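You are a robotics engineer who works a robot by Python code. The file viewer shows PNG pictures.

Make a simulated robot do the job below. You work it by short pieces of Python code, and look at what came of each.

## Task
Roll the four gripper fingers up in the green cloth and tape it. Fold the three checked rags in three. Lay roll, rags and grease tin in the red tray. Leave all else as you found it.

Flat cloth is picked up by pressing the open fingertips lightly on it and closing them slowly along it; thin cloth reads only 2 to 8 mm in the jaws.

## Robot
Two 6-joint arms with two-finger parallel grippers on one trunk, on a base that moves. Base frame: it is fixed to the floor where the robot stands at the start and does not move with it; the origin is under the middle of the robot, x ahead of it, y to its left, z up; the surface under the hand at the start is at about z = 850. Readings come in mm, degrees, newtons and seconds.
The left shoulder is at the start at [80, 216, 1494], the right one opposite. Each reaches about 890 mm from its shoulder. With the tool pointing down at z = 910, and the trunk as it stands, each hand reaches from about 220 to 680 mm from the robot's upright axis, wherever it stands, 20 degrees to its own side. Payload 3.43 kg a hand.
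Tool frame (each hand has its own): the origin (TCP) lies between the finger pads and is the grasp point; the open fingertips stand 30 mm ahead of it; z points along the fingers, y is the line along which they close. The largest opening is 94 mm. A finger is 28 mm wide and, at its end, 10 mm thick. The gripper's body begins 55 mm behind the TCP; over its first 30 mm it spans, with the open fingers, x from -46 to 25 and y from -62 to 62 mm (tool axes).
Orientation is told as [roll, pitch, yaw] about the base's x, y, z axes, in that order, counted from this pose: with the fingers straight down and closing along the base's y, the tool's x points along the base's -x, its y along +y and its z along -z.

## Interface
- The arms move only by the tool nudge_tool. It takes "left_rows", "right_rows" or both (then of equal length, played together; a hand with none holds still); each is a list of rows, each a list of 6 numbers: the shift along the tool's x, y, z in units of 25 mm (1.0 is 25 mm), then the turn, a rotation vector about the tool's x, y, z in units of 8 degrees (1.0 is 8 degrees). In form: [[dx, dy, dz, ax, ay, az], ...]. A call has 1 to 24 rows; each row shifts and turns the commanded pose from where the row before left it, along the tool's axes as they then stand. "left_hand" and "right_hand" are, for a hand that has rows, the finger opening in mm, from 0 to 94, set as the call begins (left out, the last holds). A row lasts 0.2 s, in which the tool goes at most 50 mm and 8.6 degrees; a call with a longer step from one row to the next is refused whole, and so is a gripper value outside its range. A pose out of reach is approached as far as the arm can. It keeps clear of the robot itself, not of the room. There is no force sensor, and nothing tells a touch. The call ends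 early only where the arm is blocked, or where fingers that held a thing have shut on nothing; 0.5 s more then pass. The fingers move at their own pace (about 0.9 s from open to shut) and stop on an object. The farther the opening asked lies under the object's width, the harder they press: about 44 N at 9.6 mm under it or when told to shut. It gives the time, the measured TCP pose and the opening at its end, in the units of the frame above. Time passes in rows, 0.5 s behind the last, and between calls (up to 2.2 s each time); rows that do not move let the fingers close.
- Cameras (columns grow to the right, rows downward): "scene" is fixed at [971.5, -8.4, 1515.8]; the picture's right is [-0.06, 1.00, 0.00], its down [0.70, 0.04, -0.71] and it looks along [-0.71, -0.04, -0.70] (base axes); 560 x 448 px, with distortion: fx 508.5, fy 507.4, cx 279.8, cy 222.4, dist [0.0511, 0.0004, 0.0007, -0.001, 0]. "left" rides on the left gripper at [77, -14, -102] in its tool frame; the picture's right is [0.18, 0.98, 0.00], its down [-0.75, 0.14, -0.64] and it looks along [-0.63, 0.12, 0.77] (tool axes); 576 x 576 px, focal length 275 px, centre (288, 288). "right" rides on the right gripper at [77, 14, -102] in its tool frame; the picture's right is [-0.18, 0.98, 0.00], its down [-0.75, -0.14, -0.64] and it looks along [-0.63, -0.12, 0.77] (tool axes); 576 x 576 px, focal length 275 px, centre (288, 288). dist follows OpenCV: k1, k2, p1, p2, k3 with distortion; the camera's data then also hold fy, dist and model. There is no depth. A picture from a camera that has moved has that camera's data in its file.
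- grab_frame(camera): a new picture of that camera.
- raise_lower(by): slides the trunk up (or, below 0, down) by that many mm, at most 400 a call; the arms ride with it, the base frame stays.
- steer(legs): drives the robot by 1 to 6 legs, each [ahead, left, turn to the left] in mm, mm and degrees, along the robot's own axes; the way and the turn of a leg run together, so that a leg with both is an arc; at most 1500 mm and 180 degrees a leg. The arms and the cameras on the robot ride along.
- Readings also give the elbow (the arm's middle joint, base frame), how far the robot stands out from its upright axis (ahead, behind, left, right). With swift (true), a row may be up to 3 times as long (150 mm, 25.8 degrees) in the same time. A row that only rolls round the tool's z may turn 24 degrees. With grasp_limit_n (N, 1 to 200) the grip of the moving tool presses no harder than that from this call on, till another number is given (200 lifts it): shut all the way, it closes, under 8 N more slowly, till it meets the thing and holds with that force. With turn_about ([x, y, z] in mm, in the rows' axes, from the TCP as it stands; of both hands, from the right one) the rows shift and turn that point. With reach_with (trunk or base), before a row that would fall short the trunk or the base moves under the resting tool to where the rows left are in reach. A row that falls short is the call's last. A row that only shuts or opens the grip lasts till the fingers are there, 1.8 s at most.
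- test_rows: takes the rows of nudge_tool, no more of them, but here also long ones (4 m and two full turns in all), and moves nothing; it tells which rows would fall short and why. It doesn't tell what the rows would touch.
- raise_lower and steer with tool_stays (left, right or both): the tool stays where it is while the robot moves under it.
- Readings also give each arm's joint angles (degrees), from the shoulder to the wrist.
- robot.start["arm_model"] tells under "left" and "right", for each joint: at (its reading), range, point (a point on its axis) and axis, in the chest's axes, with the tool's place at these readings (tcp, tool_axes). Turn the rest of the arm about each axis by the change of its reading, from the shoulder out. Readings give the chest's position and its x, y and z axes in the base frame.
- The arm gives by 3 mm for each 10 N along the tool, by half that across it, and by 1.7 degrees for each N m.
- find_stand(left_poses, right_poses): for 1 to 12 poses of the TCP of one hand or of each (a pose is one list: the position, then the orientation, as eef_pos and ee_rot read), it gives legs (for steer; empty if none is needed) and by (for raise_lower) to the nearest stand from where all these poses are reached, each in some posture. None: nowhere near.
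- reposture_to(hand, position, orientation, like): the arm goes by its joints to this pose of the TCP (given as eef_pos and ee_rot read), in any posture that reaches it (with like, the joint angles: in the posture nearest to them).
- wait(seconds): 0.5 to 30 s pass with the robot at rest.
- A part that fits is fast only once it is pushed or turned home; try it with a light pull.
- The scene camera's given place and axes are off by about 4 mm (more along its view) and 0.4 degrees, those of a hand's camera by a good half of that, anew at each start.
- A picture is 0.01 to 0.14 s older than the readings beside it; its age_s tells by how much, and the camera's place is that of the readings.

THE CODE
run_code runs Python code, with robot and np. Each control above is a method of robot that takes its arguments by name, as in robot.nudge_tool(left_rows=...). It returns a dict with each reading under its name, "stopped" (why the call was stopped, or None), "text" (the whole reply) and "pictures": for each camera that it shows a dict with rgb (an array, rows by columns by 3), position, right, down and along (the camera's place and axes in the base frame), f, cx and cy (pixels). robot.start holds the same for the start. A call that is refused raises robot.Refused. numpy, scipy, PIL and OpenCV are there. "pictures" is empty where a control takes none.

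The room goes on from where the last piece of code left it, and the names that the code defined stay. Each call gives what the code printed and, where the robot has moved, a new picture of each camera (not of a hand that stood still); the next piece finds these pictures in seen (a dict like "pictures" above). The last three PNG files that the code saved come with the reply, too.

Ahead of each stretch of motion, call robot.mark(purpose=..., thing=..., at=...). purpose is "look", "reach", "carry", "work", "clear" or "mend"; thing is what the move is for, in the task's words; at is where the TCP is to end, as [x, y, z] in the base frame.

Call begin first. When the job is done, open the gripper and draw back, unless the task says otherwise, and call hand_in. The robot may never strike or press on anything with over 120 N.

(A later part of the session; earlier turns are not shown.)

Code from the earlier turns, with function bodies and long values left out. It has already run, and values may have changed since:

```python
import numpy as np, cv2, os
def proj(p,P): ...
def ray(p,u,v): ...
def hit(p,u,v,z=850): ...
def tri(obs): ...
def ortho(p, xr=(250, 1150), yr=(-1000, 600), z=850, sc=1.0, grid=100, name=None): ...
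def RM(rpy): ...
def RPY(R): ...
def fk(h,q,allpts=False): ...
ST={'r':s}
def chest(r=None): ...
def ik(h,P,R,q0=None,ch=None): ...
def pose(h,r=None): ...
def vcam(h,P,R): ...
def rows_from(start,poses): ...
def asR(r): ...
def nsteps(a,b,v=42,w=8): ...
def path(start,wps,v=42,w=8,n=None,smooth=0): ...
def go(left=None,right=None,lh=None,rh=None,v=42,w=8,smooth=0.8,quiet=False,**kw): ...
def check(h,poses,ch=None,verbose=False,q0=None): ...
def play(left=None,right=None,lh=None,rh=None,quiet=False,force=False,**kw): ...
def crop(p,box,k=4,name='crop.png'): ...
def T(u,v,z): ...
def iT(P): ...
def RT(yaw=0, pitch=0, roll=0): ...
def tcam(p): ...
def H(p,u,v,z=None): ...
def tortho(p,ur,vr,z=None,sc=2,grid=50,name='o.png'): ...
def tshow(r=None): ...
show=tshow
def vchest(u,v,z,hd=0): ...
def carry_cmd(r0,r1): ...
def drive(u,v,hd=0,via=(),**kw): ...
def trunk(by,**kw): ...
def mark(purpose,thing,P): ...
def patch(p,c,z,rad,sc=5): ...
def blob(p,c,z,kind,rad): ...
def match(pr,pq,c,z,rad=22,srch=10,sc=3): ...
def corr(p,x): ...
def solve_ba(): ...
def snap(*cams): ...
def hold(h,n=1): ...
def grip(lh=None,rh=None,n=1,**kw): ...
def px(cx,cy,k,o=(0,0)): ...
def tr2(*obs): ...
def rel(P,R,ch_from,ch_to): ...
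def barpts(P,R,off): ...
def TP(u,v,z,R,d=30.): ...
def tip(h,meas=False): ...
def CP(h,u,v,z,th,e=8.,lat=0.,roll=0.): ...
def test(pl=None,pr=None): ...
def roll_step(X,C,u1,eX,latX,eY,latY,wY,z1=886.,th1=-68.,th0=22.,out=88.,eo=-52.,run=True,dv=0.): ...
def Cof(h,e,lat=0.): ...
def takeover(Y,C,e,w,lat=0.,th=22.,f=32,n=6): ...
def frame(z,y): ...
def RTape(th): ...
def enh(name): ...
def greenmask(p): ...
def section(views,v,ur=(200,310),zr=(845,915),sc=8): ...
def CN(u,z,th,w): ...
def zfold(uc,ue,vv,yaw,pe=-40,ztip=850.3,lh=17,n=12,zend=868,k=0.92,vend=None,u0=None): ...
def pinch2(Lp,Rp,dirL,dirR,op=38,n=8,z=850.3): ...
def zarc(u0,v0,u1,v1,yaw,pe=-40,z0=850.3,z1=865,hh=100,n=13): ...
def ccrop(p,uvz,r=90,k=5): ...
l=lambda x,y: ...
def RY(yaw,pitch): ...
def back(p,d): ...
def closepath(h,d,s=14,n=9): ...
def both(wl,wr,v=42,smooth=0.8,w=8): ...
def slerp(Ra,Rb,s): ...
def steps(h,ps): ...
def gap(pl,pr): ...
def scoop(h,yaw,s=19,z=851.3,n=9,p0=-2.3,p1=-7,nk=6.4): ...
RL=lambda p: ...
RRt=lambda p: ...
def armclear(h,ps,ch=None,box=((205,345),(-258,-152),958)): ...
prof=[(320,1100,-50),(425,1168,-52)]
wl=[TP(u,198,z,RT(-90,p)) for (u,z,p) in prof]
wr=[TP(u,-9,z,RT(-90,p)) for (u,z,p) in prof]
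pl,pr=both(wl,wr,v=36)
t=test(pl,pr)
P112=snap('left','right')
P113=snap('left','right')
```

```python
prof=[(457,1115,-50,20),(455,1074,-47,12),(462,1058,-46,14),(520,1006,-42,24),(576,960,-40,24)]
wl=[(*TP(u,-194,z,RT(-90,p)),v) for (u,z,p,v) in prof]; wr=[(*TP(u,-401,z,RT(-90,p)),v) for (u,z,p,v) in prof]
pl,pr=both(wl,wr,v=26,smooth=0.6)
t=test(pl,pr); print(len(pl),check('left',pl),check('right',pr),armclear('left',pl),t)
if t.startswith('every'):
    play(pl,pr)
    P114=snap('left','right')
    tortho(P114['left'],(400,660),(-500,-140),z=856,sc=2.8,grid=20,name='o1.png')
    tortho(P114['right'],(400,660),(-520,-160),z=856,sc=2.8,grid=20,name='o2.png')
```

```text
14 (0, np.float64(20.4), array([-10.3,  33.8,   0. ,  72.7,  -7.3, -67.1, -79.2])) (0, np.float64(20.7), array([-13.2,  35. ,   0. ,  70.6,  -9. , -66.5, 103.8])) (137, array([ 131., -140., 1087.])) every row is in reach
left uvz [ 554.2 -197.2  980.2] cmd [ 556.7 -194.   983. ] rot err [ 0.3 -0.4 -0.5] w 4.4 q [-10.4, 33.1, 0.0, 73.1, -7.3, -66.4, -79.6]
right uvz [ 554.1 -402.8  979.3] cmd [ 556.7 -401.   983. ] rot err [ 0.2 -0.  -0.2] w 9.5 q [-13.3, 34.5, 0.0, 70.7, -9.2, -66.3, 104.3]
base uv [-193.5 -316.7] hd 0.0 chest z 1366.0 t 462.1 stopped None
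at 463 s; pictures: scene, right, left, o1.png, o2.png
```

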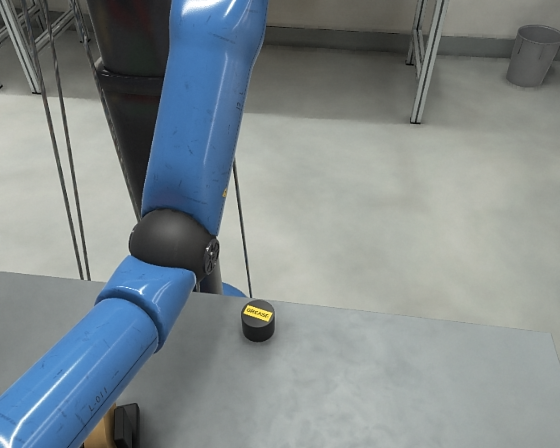

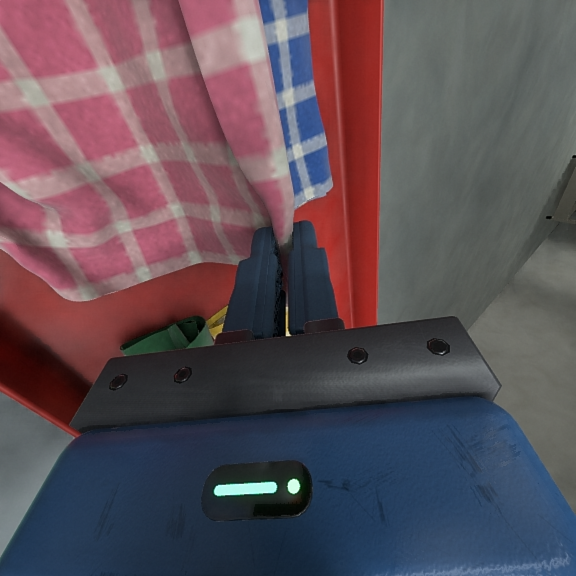

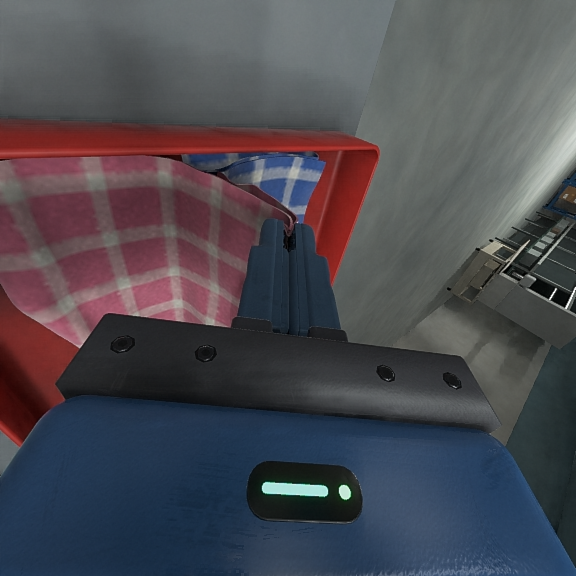

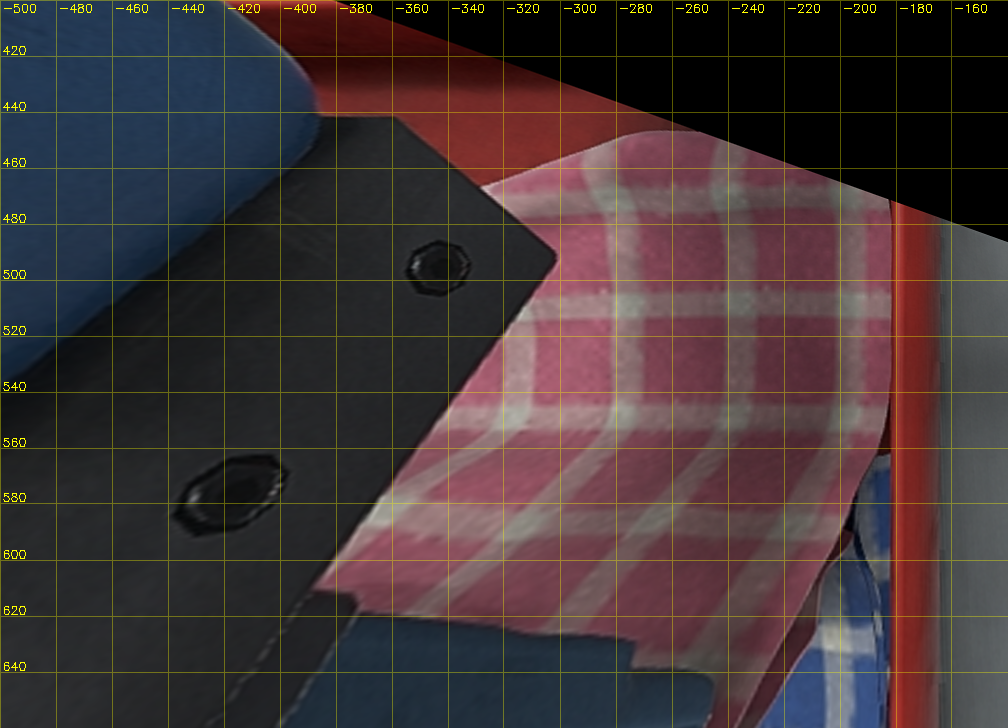

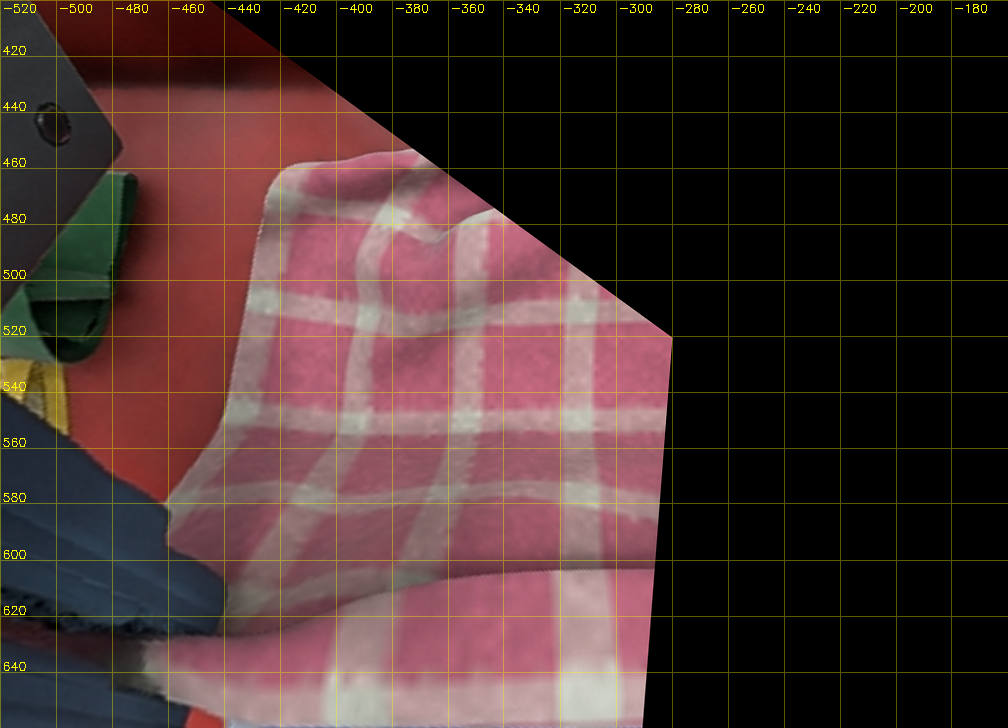

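```python
mark('mend','pink checked rag',TP(628,-194,920,RT(-90,-42))[0])
prof=[(530,1050,-46,34),(475,1130,-52,34),(402,1132,-54,20),(400,1088,-52,14),(478,1075,-48,22),(550,1028,-45,24),(596,960,-42,24),(626,922,-42,18)]
wl=[(*TP(u,-194,z,RT(-90,p)),v) for (u,z,p,v) in prof]; wr=[(*TP(u,-401,z,RT(-90,p)),v) for (u,z,p,v) in prof]
pl,pr=both(wl,wr,v=26,smooth=0.6)
print(len(pl),check('left',pl),check('right',pr),armclear('left',pl))
t=test(pl[::2],pr[::2]); print(t)
if t.startswith('every'):
    play(pl,pr)
    P115=snap('left','right')
    tortho(P115['left'],(400,660),(-500,-140),z=856,sc=2.8,grid=20,name='o1.png')
    tortho(P115['right'],(400,660),(-520,-160),z=856,sc=2.8,grid=20,name='o2.png')
```

```text
26 (0, np.float64(16.8), array([ -9.2,  42.6,   0. ,  49. ,  -8.1, -50.3, -77.8])) (0, np.float64(19.0), array([-12.5,  44.5,   0. ,  45.4, -10.9, -49.1, 106.4])) (140, array([ 173., -145., 1129.]))
every row is in reach
left uvz [ 603.7 -197.6  941.4] cmd [ 605.9 -194.   944.3] rot err [ 0.4 -0.1 -0.6] w 4.2 q [-9.6, 41.9, 0.0, 49.8, -8.3, -50.3, -78.1]
right uvz [ 604.1 -403.4  940.5] cmd [ 605.9 -401.   944.3] rot err [ 0.1  0.1 -0.5] w 9.5 q [-12.4, 43.8, 0.0, 46.2, -11.1, -49.3, 107.0]
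base uv [-193.4 -316.7] hd 0.0 chest z 1366.0 t 470.8 stopped None
at 472 s; pictures: scene, right, left, o1.png, o2.png
```

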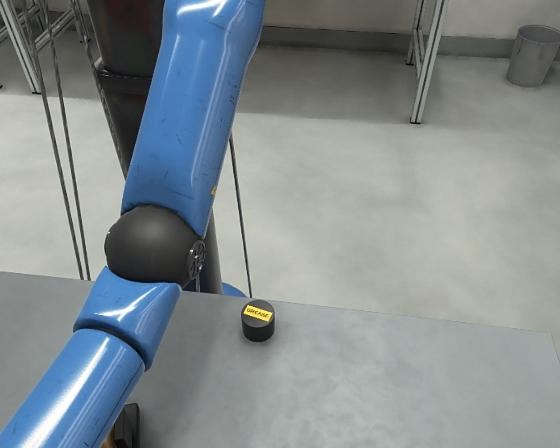

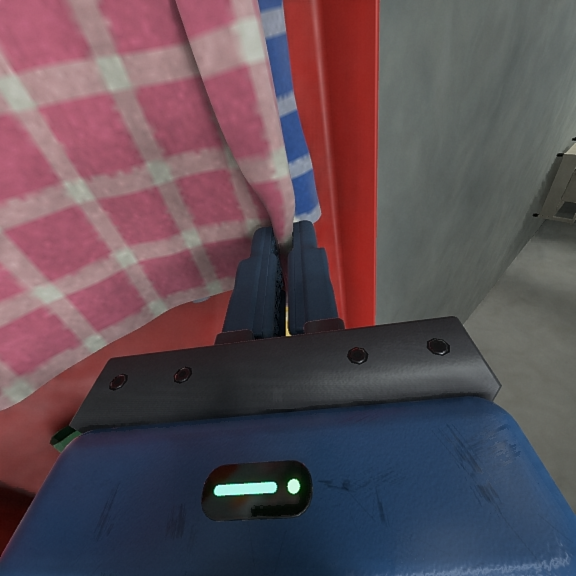

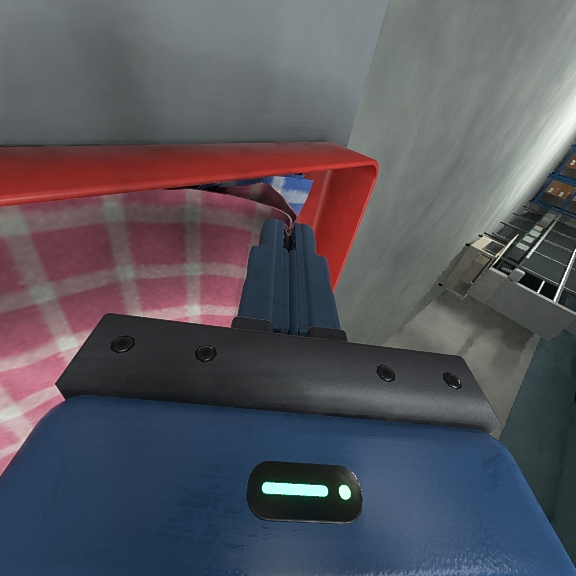

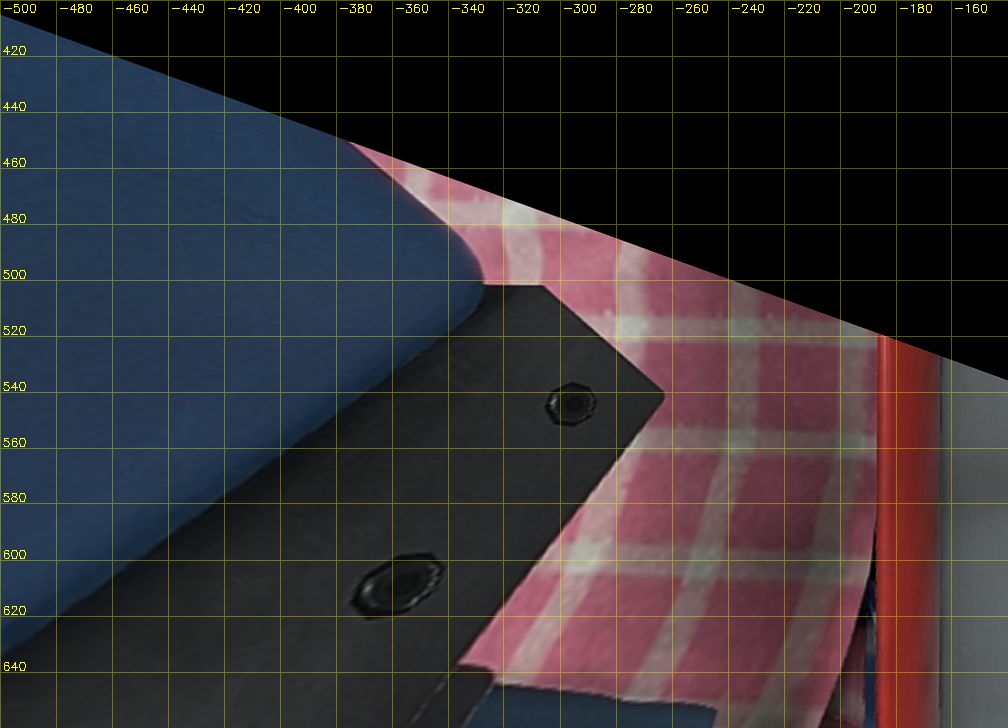

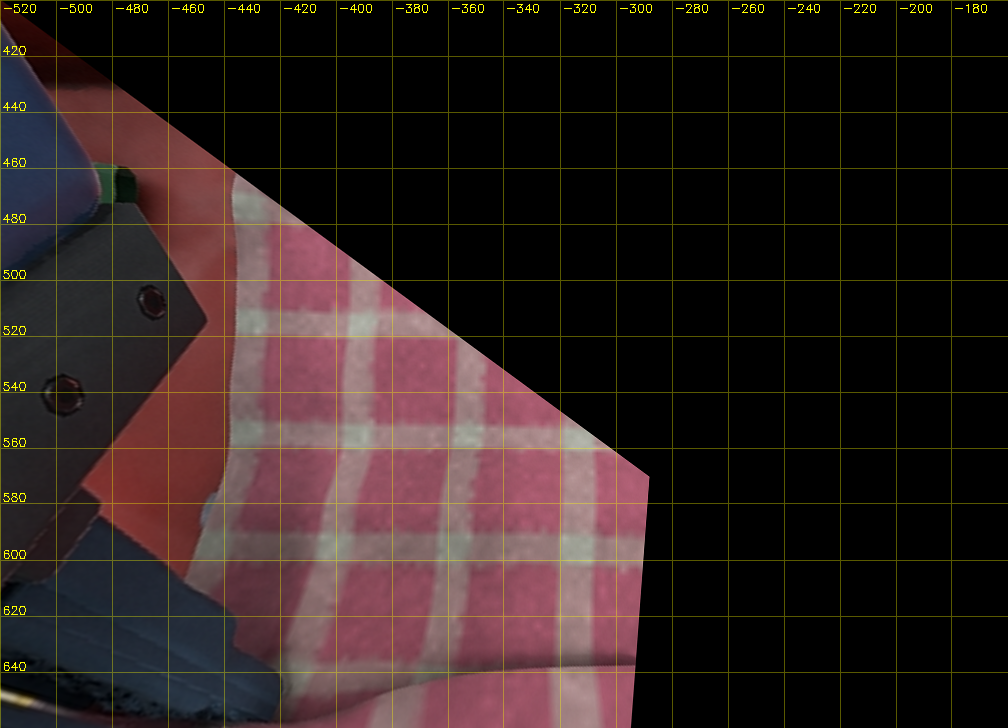

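```python
import inspect
print(tip('left',False) if True else '')
print(tip('right',False))
print(tip('left',True), tip('right',True))
print(ST.keys() if hasattr(ST,'keys') else ST)
```

```text
[ 626. -194.  922.]
[ 626. -401.  922.]
[ 623.84961761 -197.61943652  919.14126721] [ 624.16665252 -403.57647735  918.17068762]
dict_keys(['r'])
at 472 s; pictures: none, as the robot has not moved
```

```python
r=snap('scene','left','right')
print(type(r))
try:
    print(r.keys())
except Exception as e: print(e, len(r))
```

```text
<class 'dict'>
dict_keys(['scene', 'left', 'right'])
at 472 s; pictures: none, as the robot has not moved
```

```python
from PIL import Image
P116=r
for k in r: Image.fromarray(r[k]['rgb']).resize((r[k]['rgb'].shape[1]*2,r[k]['rgb'].shape[0]*2),Image.LANCZOS).save(f'{k}116.png')
```

```text
at 472 s; pictures: scene116.png, left116.png, right116.png
```

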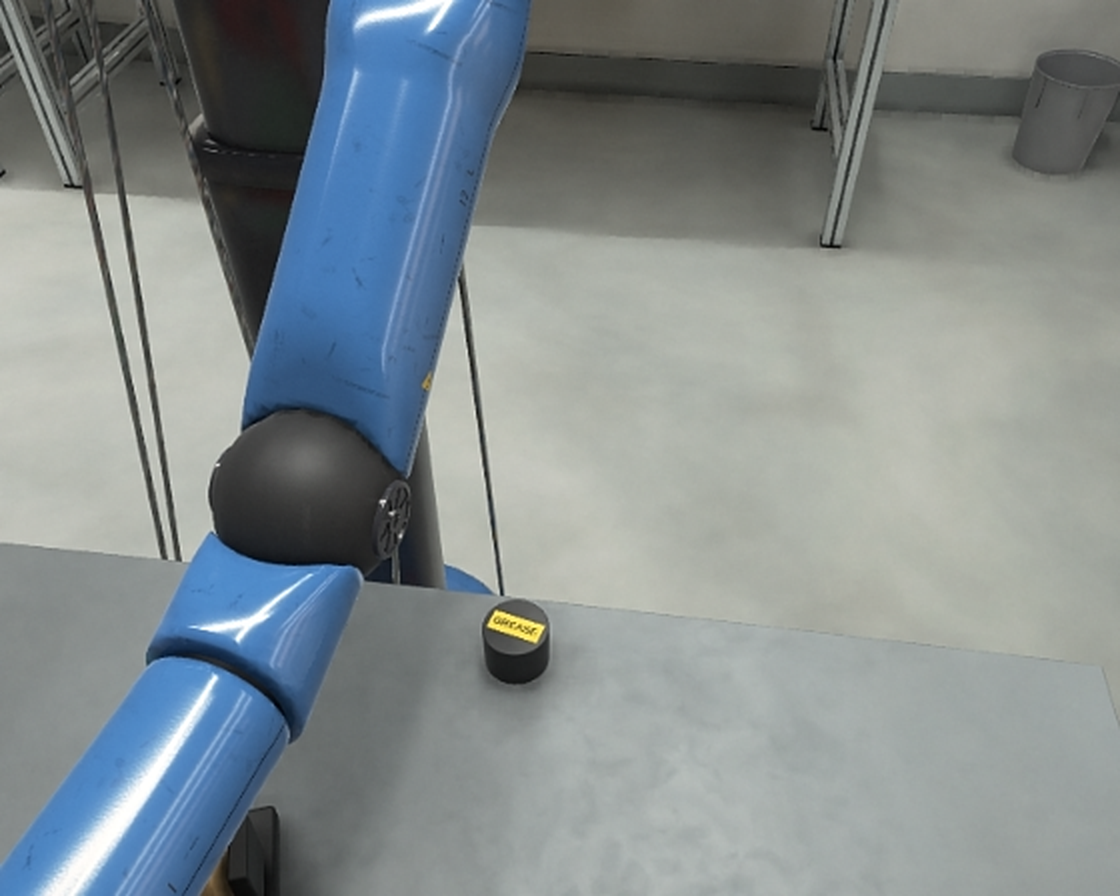

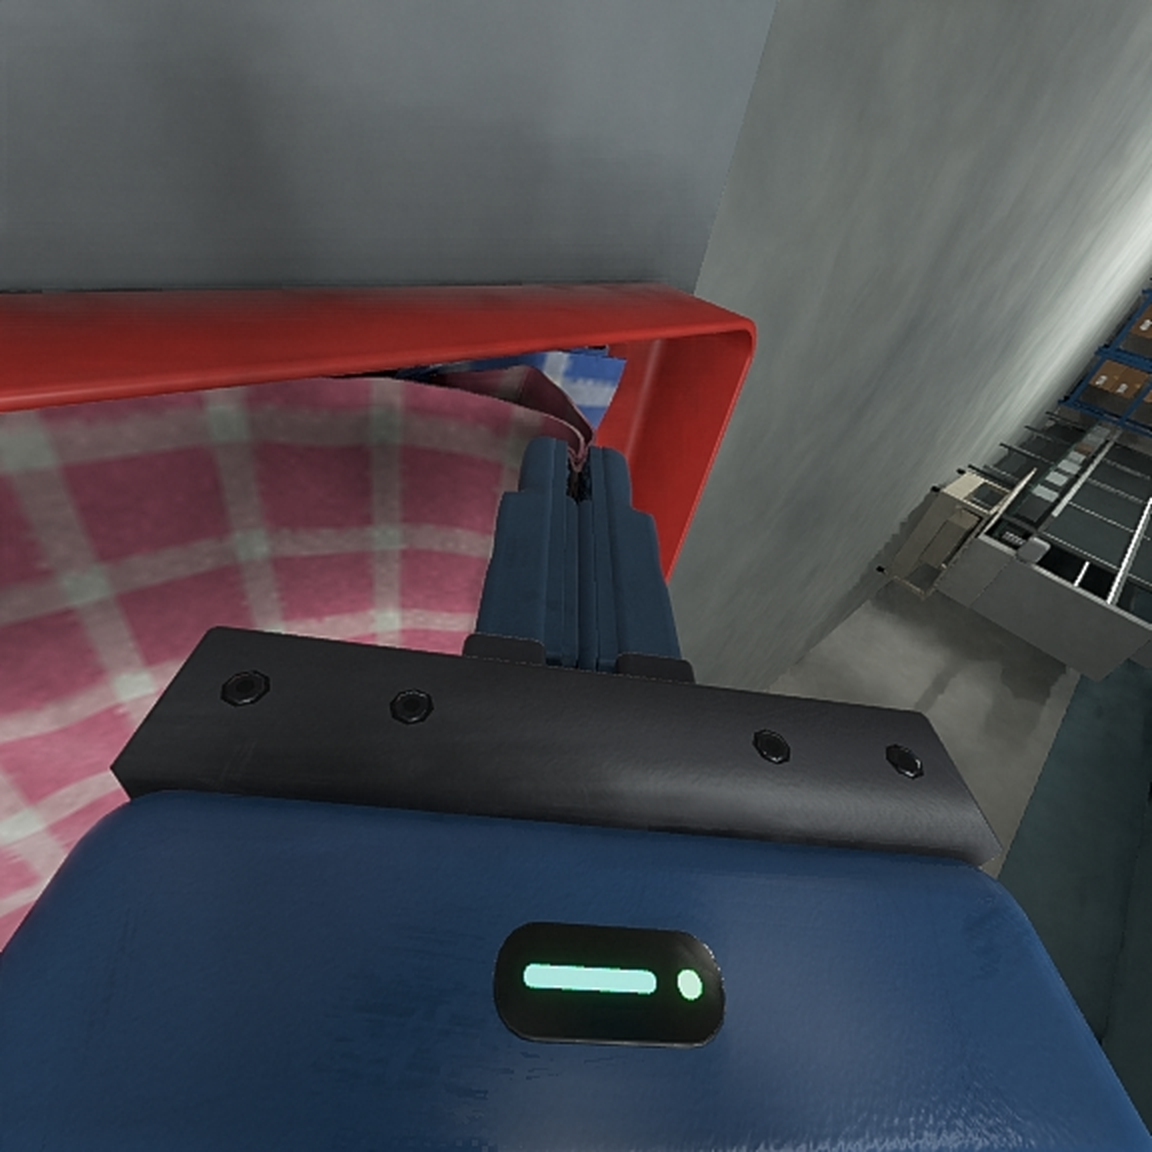

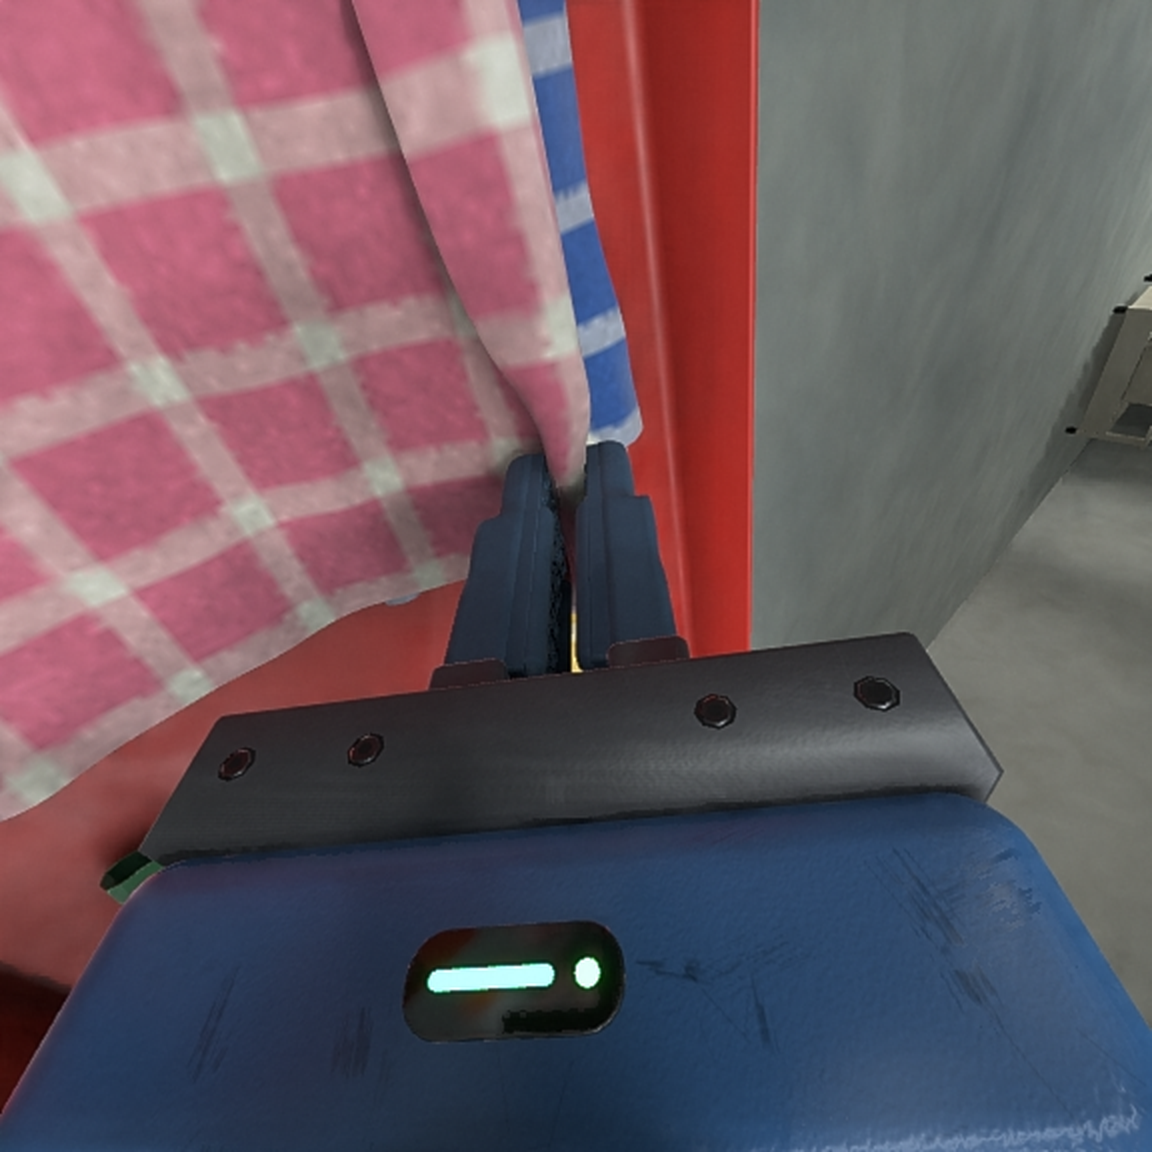

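```python
wp=[(600,946,-38),(562,951,-32),(522,934,-26),(492,903,-22),(478,882,-20)]
wl=[TP(u,-194,z,RT(-90,p)) for u,z,p in wp]
wr=[TP(u,-401,z,RT(-90,p)) for u,z,p in wp]
pl,pr=both(wl,wr,v=16)
print(len(pl),len(pr))
print(test(pl,pr))
print(gap(pl,pr))
print(armclear('left',pl))
print(check('left',pl),check('right',pr))
```

```text
12 12
every row is in reach
[134, 134, 134, 134, 134, 134, 134, 134, 134, 134, 134, 134]
(100, array([ 100., -138., 1064.]))
(0, np.float64(30.8), array([-10.5,  28. ,   0. ,  75.6,  -3.6, -84. , -79.6])) (0, np.float64(31.5), array([-14.2,  29.4,   0. ,  73.4,  -4.8, -83.3, 103.8]))
at 472 s; pictures: scene
```

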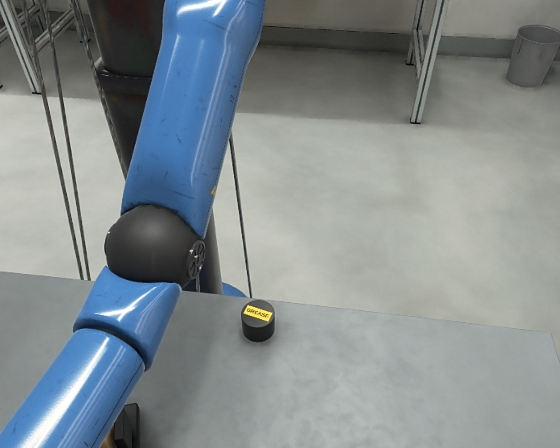

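```python
wp=[(600,944,-38),(562,948,-32),(522,932,-26),(492,903,-22),(479,884,-20)]
wl=[TP(u,-194,z,RT(-90,p)) for u,z,p in wp]
wr=[TP(u,-401,z,RT(-90,p)) for u,z,p in wp]
pl,pr=both(wl,wr,v=16)
mark('work','pink checked rag',pl[-1][:3,3])
play(pl,pr)
P117=snap('left','right')
for k in P117: Image.fromarray(P117[k]['rgb']).resize((1152,1152),Image.LANCZOS).save(f'{k}117.png')
```

```text
Traceback (most recent call last):
  File "code173", line 5, in <module>
    mark('work','pink checked rag',pl[-1][:3,3])
                                   ~~~~~~^^^^^^
TypeError: tuple indices must be integers or slices, not tuple
at 472 s; pictures: none, as the robot has not moved
```

```python
print(pl[-1])
mark('work','pink checked rag',pl[-1][0])
play(pl,pr)
P117=snap('left','right')
for k in P117: Image.fromarray(P117[k]['rgb']).resize((1152,1152),Image.LANCZOS).save(f'{k}117.png')
```

```text
(array([ 931.4744131 , -229.38946481,  912.19077862]), array([[ 7.67190281e-02,  9.36923114e-01,  3.41012125e-01],
       [ 9.97052752e-01, -7.20923046e-02, -2.62394530e-02],
       [ 2.77555756e-17,  3.42020143e-01, -9.39692621e-01]]))
left uvz [ 467.1 -195.9  909. ] cmd [ 468.7 -194.   912.2] rot err [ 0.3 -0.2 -0.7] w 4.2 q [-10.8, 27.8, 0.0, 75.8, -3.8, -83.7, -80.0]
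right uvz [ 466.5 -401.9  908.6] cmd [ 468.7 -401.   912.2] rot err [ 0.3  0.1 -0.3] w 9.8 q [-14.0, 29.2, 0.0, 73.6, -4.6, -83.4, 104.0]
base uv [-193.5 -316.7] hd 0.0 chest z 1366.1 t 474.8 stopped None
at 476 s; pictures: scene, right, left, left117.png, right117.png
```

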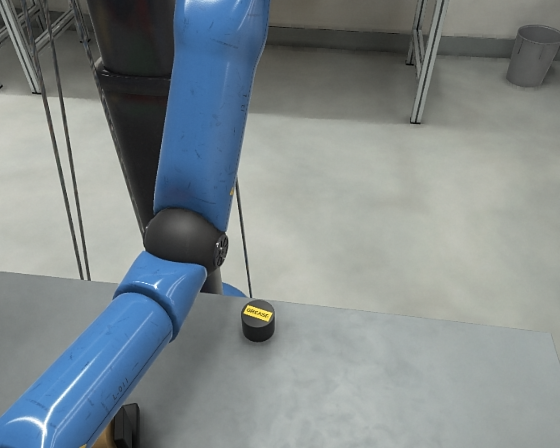

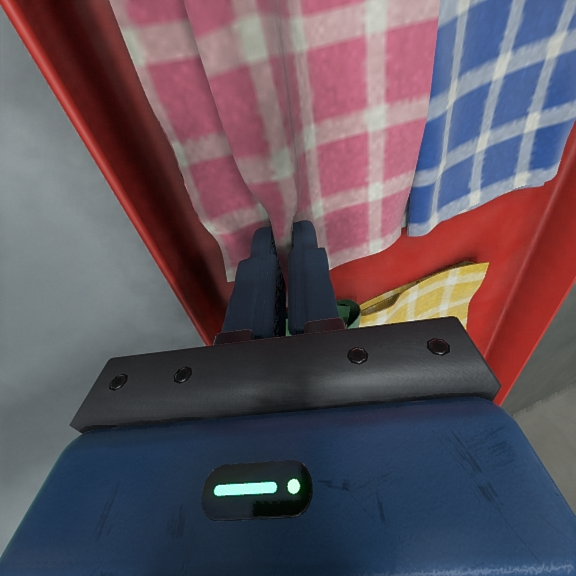

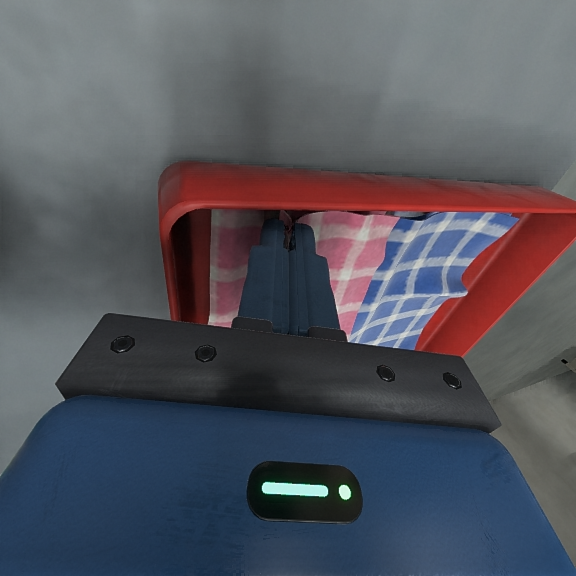

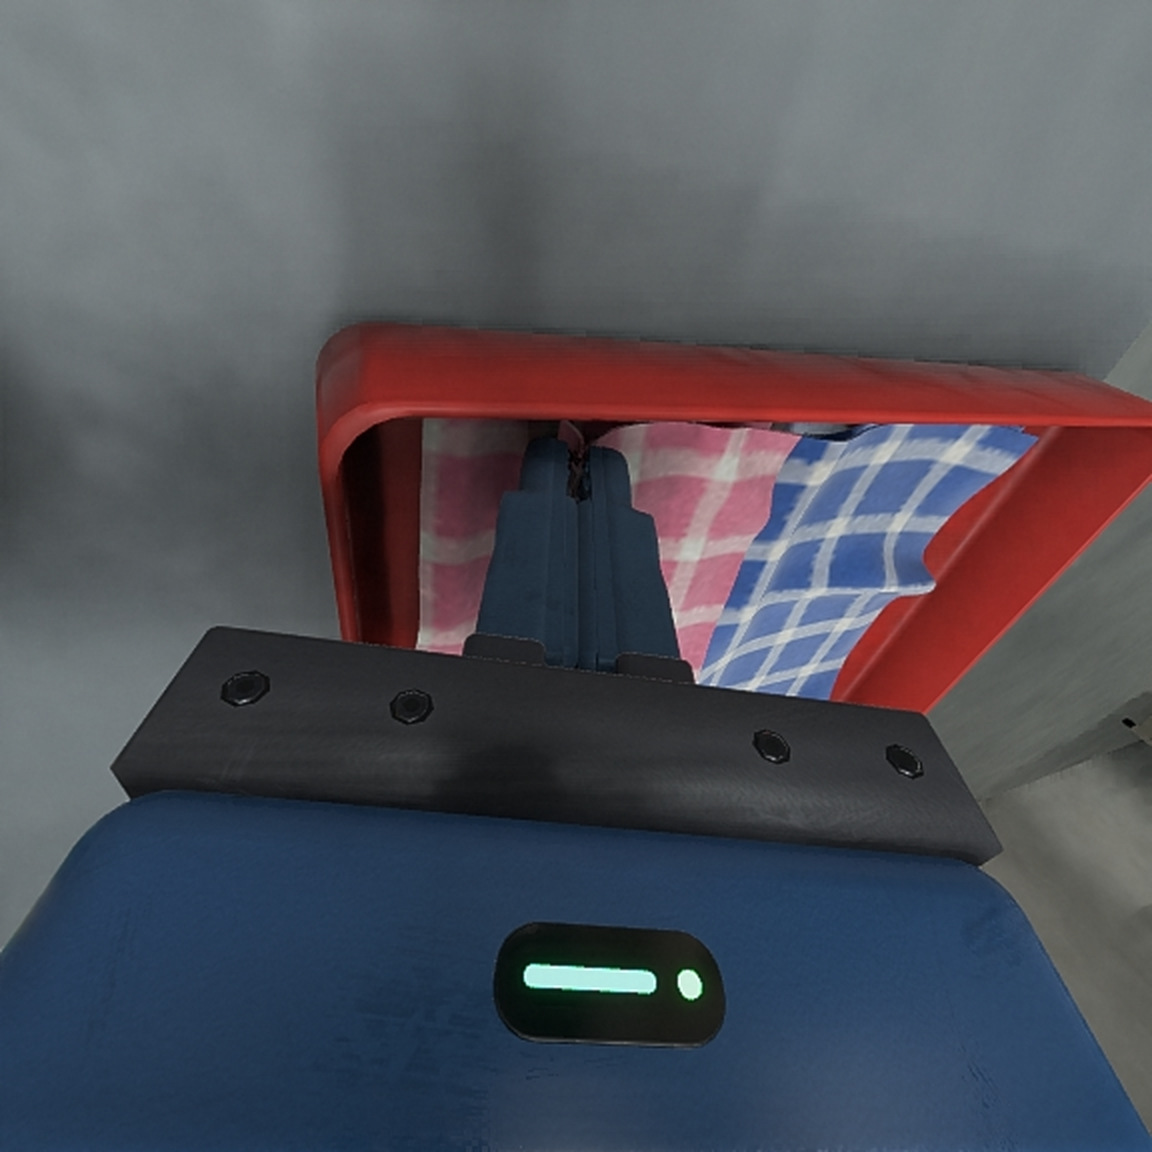

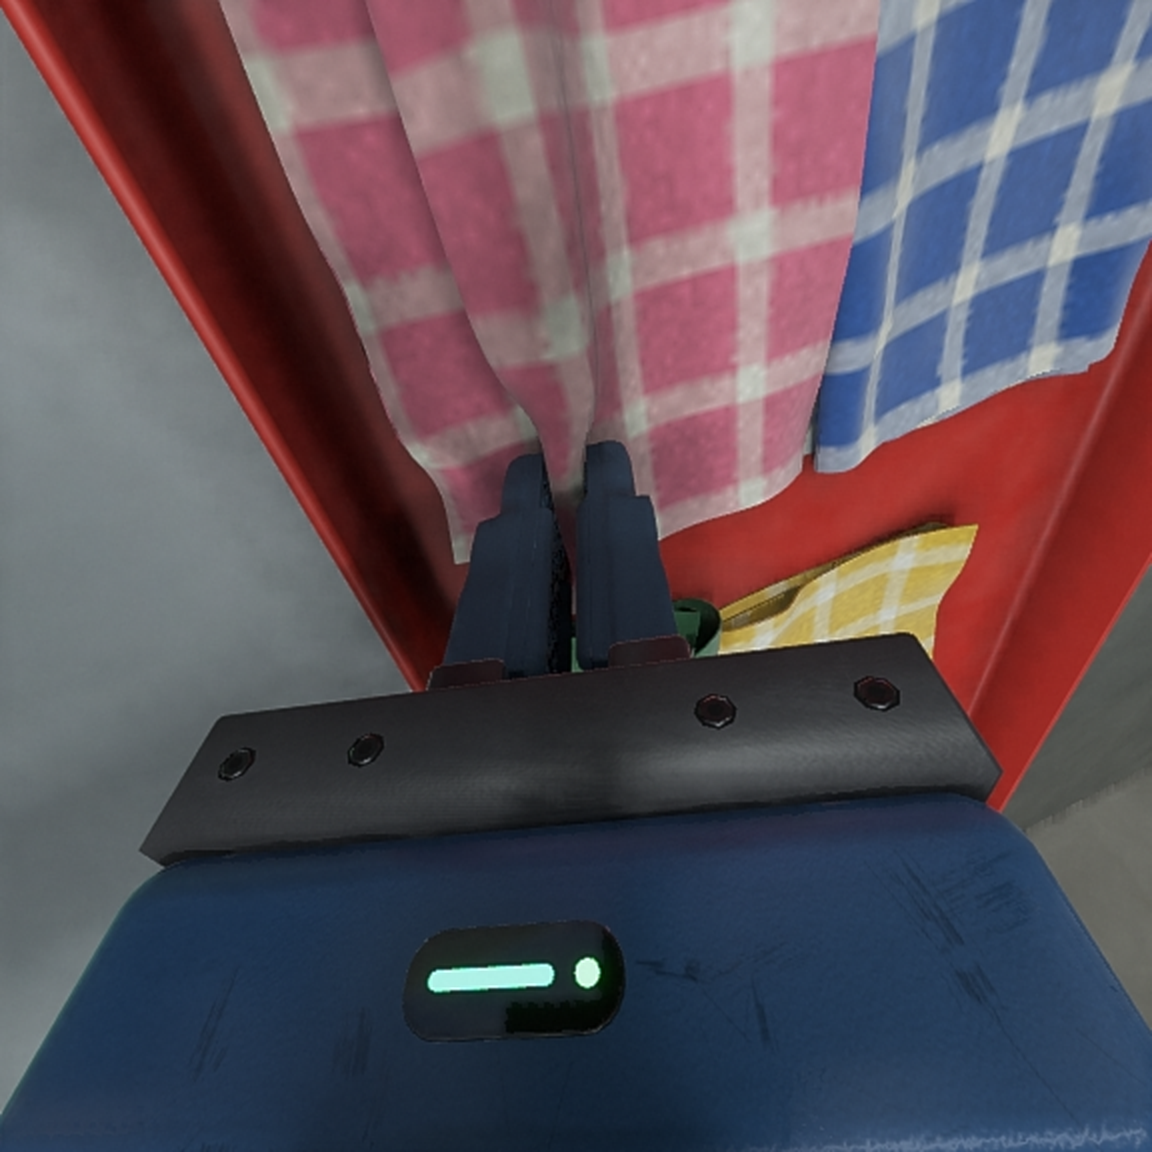

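```python
tortho(P117['right'],(400,750),(-560,-200),z=858,sc=3,grid=25,name='o1.png')
tortho(P117['left'],(400,750),(-360,-140),z=860,sc=3,grid=25,name='o2.png')
```

```text
at 476 s; pictures: o1.png, o2.png
```

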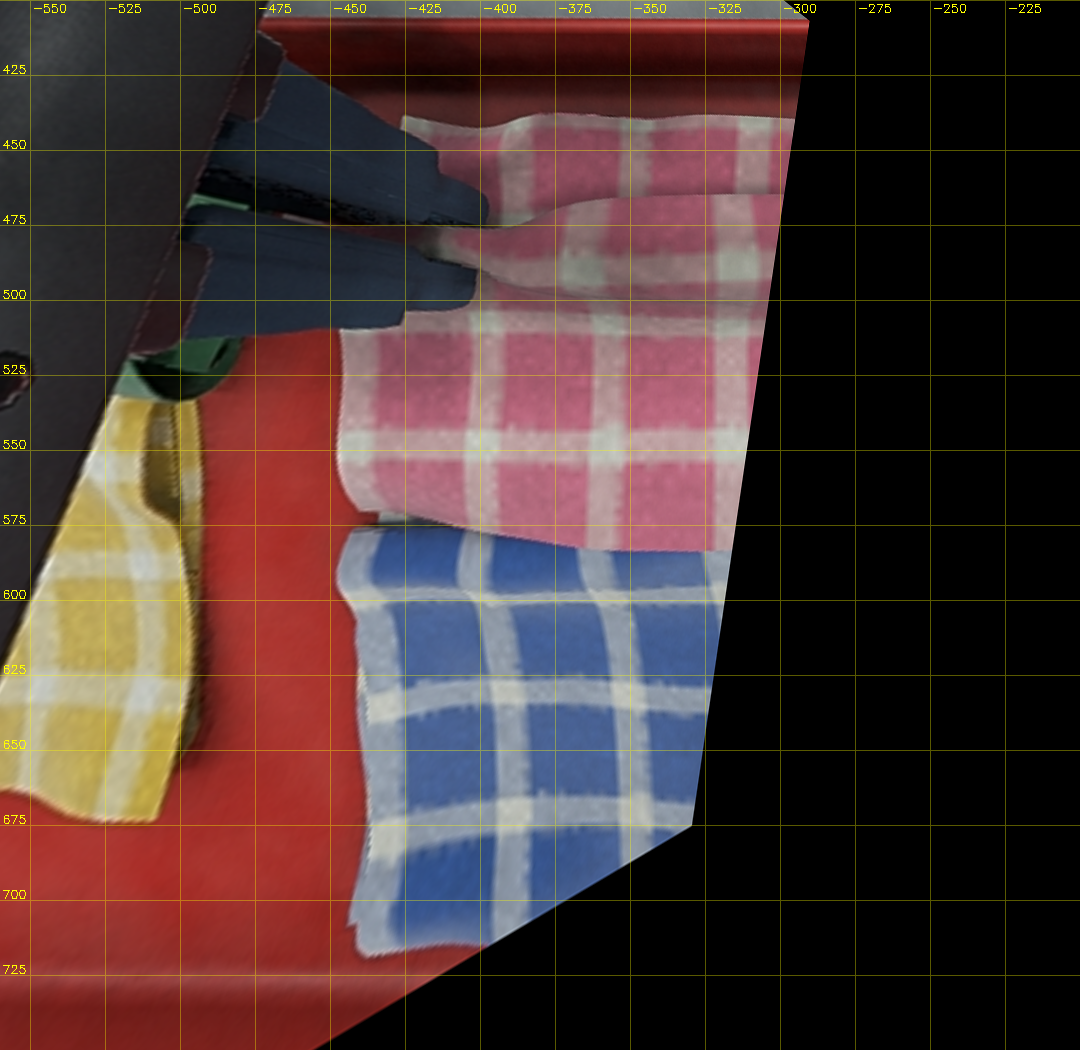

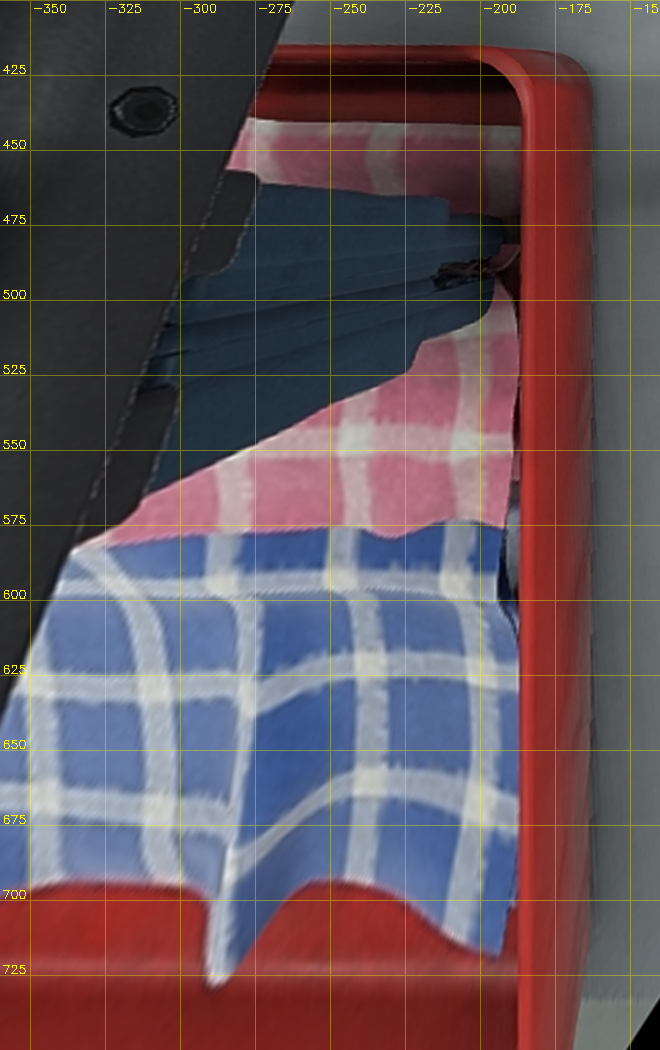

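```python
wl=[TP(475,-194,871,RT(-90,-23))]; wr=[TP(475,-401,871,RT(-90,-23))]
pl,pr=both(wl,wr,v=8)
print(test(pl,pr))
mark('carry','pink checked rag',pl[-1][0])
play(pl,pr,quiet=True)
L0,R0=pl[-1],pr[-1]
ds=[0,1,6,16,30,48]
pl=[back(L0,d) for d in ds]; pr=[back(R0,d) for d in ds]
print(test(pl,pr))
mark('clear','pink checked rag',pl[-1][0])
play(pl,pr,lh=21,rh=23)
P118=snap('left','right')
for k in P118: Image.fromarray(P118[k]['rgb']).resize((1152,1152),Image.LANCZOS).save(f'{k}118.png')
```

```text
every row is in reach
every row is in reach
Traceback (most recent call last):
  File "code6", line 35, in play
    if not quiet: show()
                  ~~~~^^
  File "code11", line 17, in tshow
    P,R=pose(h,r); print(h,'uvz',iT(P).round(1),'cmd',iT(CMD[h][0]).round(1),'rot err',Rot.from_matrix(R@CMD[h][1].T).as_rotvec(degrees=True).round(1),'w',r[h+'_grip_width'],'q',r[h+'_joint angles'])
        ~~~~^^^^^
  File "code3", line 31, in pose
    r=r or ST['r']; return np.array(r[h+'_eef_pos'],float),RM(r[h+'_ee_rot'])
                                                           ~~^^^^^^^^^^^^^^^^
  File "code3", line 5, in RM
    def RM(rpy): return Rot.from_euler('xyz',rpy,degrees=True).as_matrix()@R0
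                        ~~~~~~~~~~~~~~~~~~~~~~~~~~~~~~~~~~~~~~~~~~~~~~~~~~^~~
ValueError: setting an array element with a sequence. The requested array has an inhomogeneous shape after 2 dimensions. The detected shape was (2, 3) + inhomogeneous part.
at 480 s; pictures: scene, right, left
```

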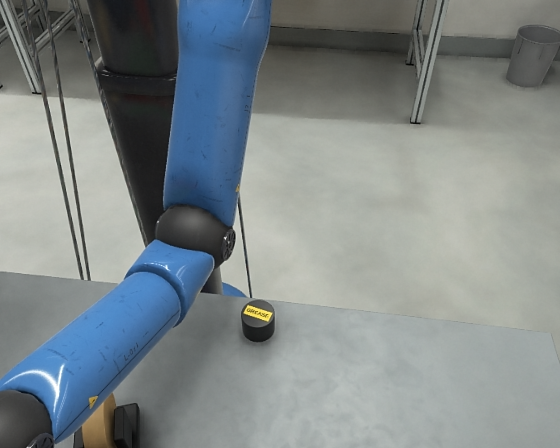

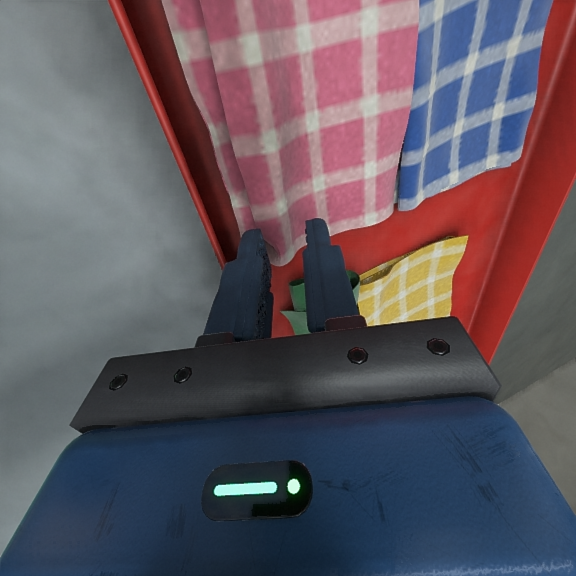

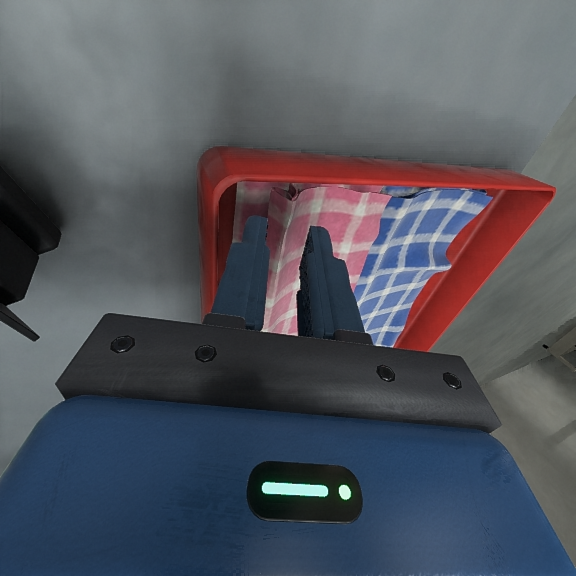

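```python
R0=np.diag([-1.,1.,-1.])
show()
P118=snap('left','right')
for k in P118: Image.fromarray(P118[k]['rgb']).resize((1152,1152),Image.LANCZOS).save(f'{k}118.png')
tortho(P118['right'],(400,750),(-560,-200),z=862,sc=3,grid=25,name='o1.png')
```

```text
left uvz [ 441.9 -195.9  940. ] cmd [ 444.5 -194.   942.8] rot err [ 0.1  0.1 -0.7] w 21.1 q [-11.5, 23.2, 0.0, 88.2, -4.4, -88.9, -79.9]
right uvz [ 442.4 -401.7  939.6] cmd [ 444.5 -401.   942.8] rot err [ 0.2  0.1 -0.3] w 22.8 q [-15.0, 24.4, 0.0, 86.1, -5.7, -88.3, 104.3]
base uv [-193.5 -316.7] hd 0.0 chest z 1366.0 t 480.2 stopped None
at 480 s; pictures: left118.png, right118.png, o1.png
```

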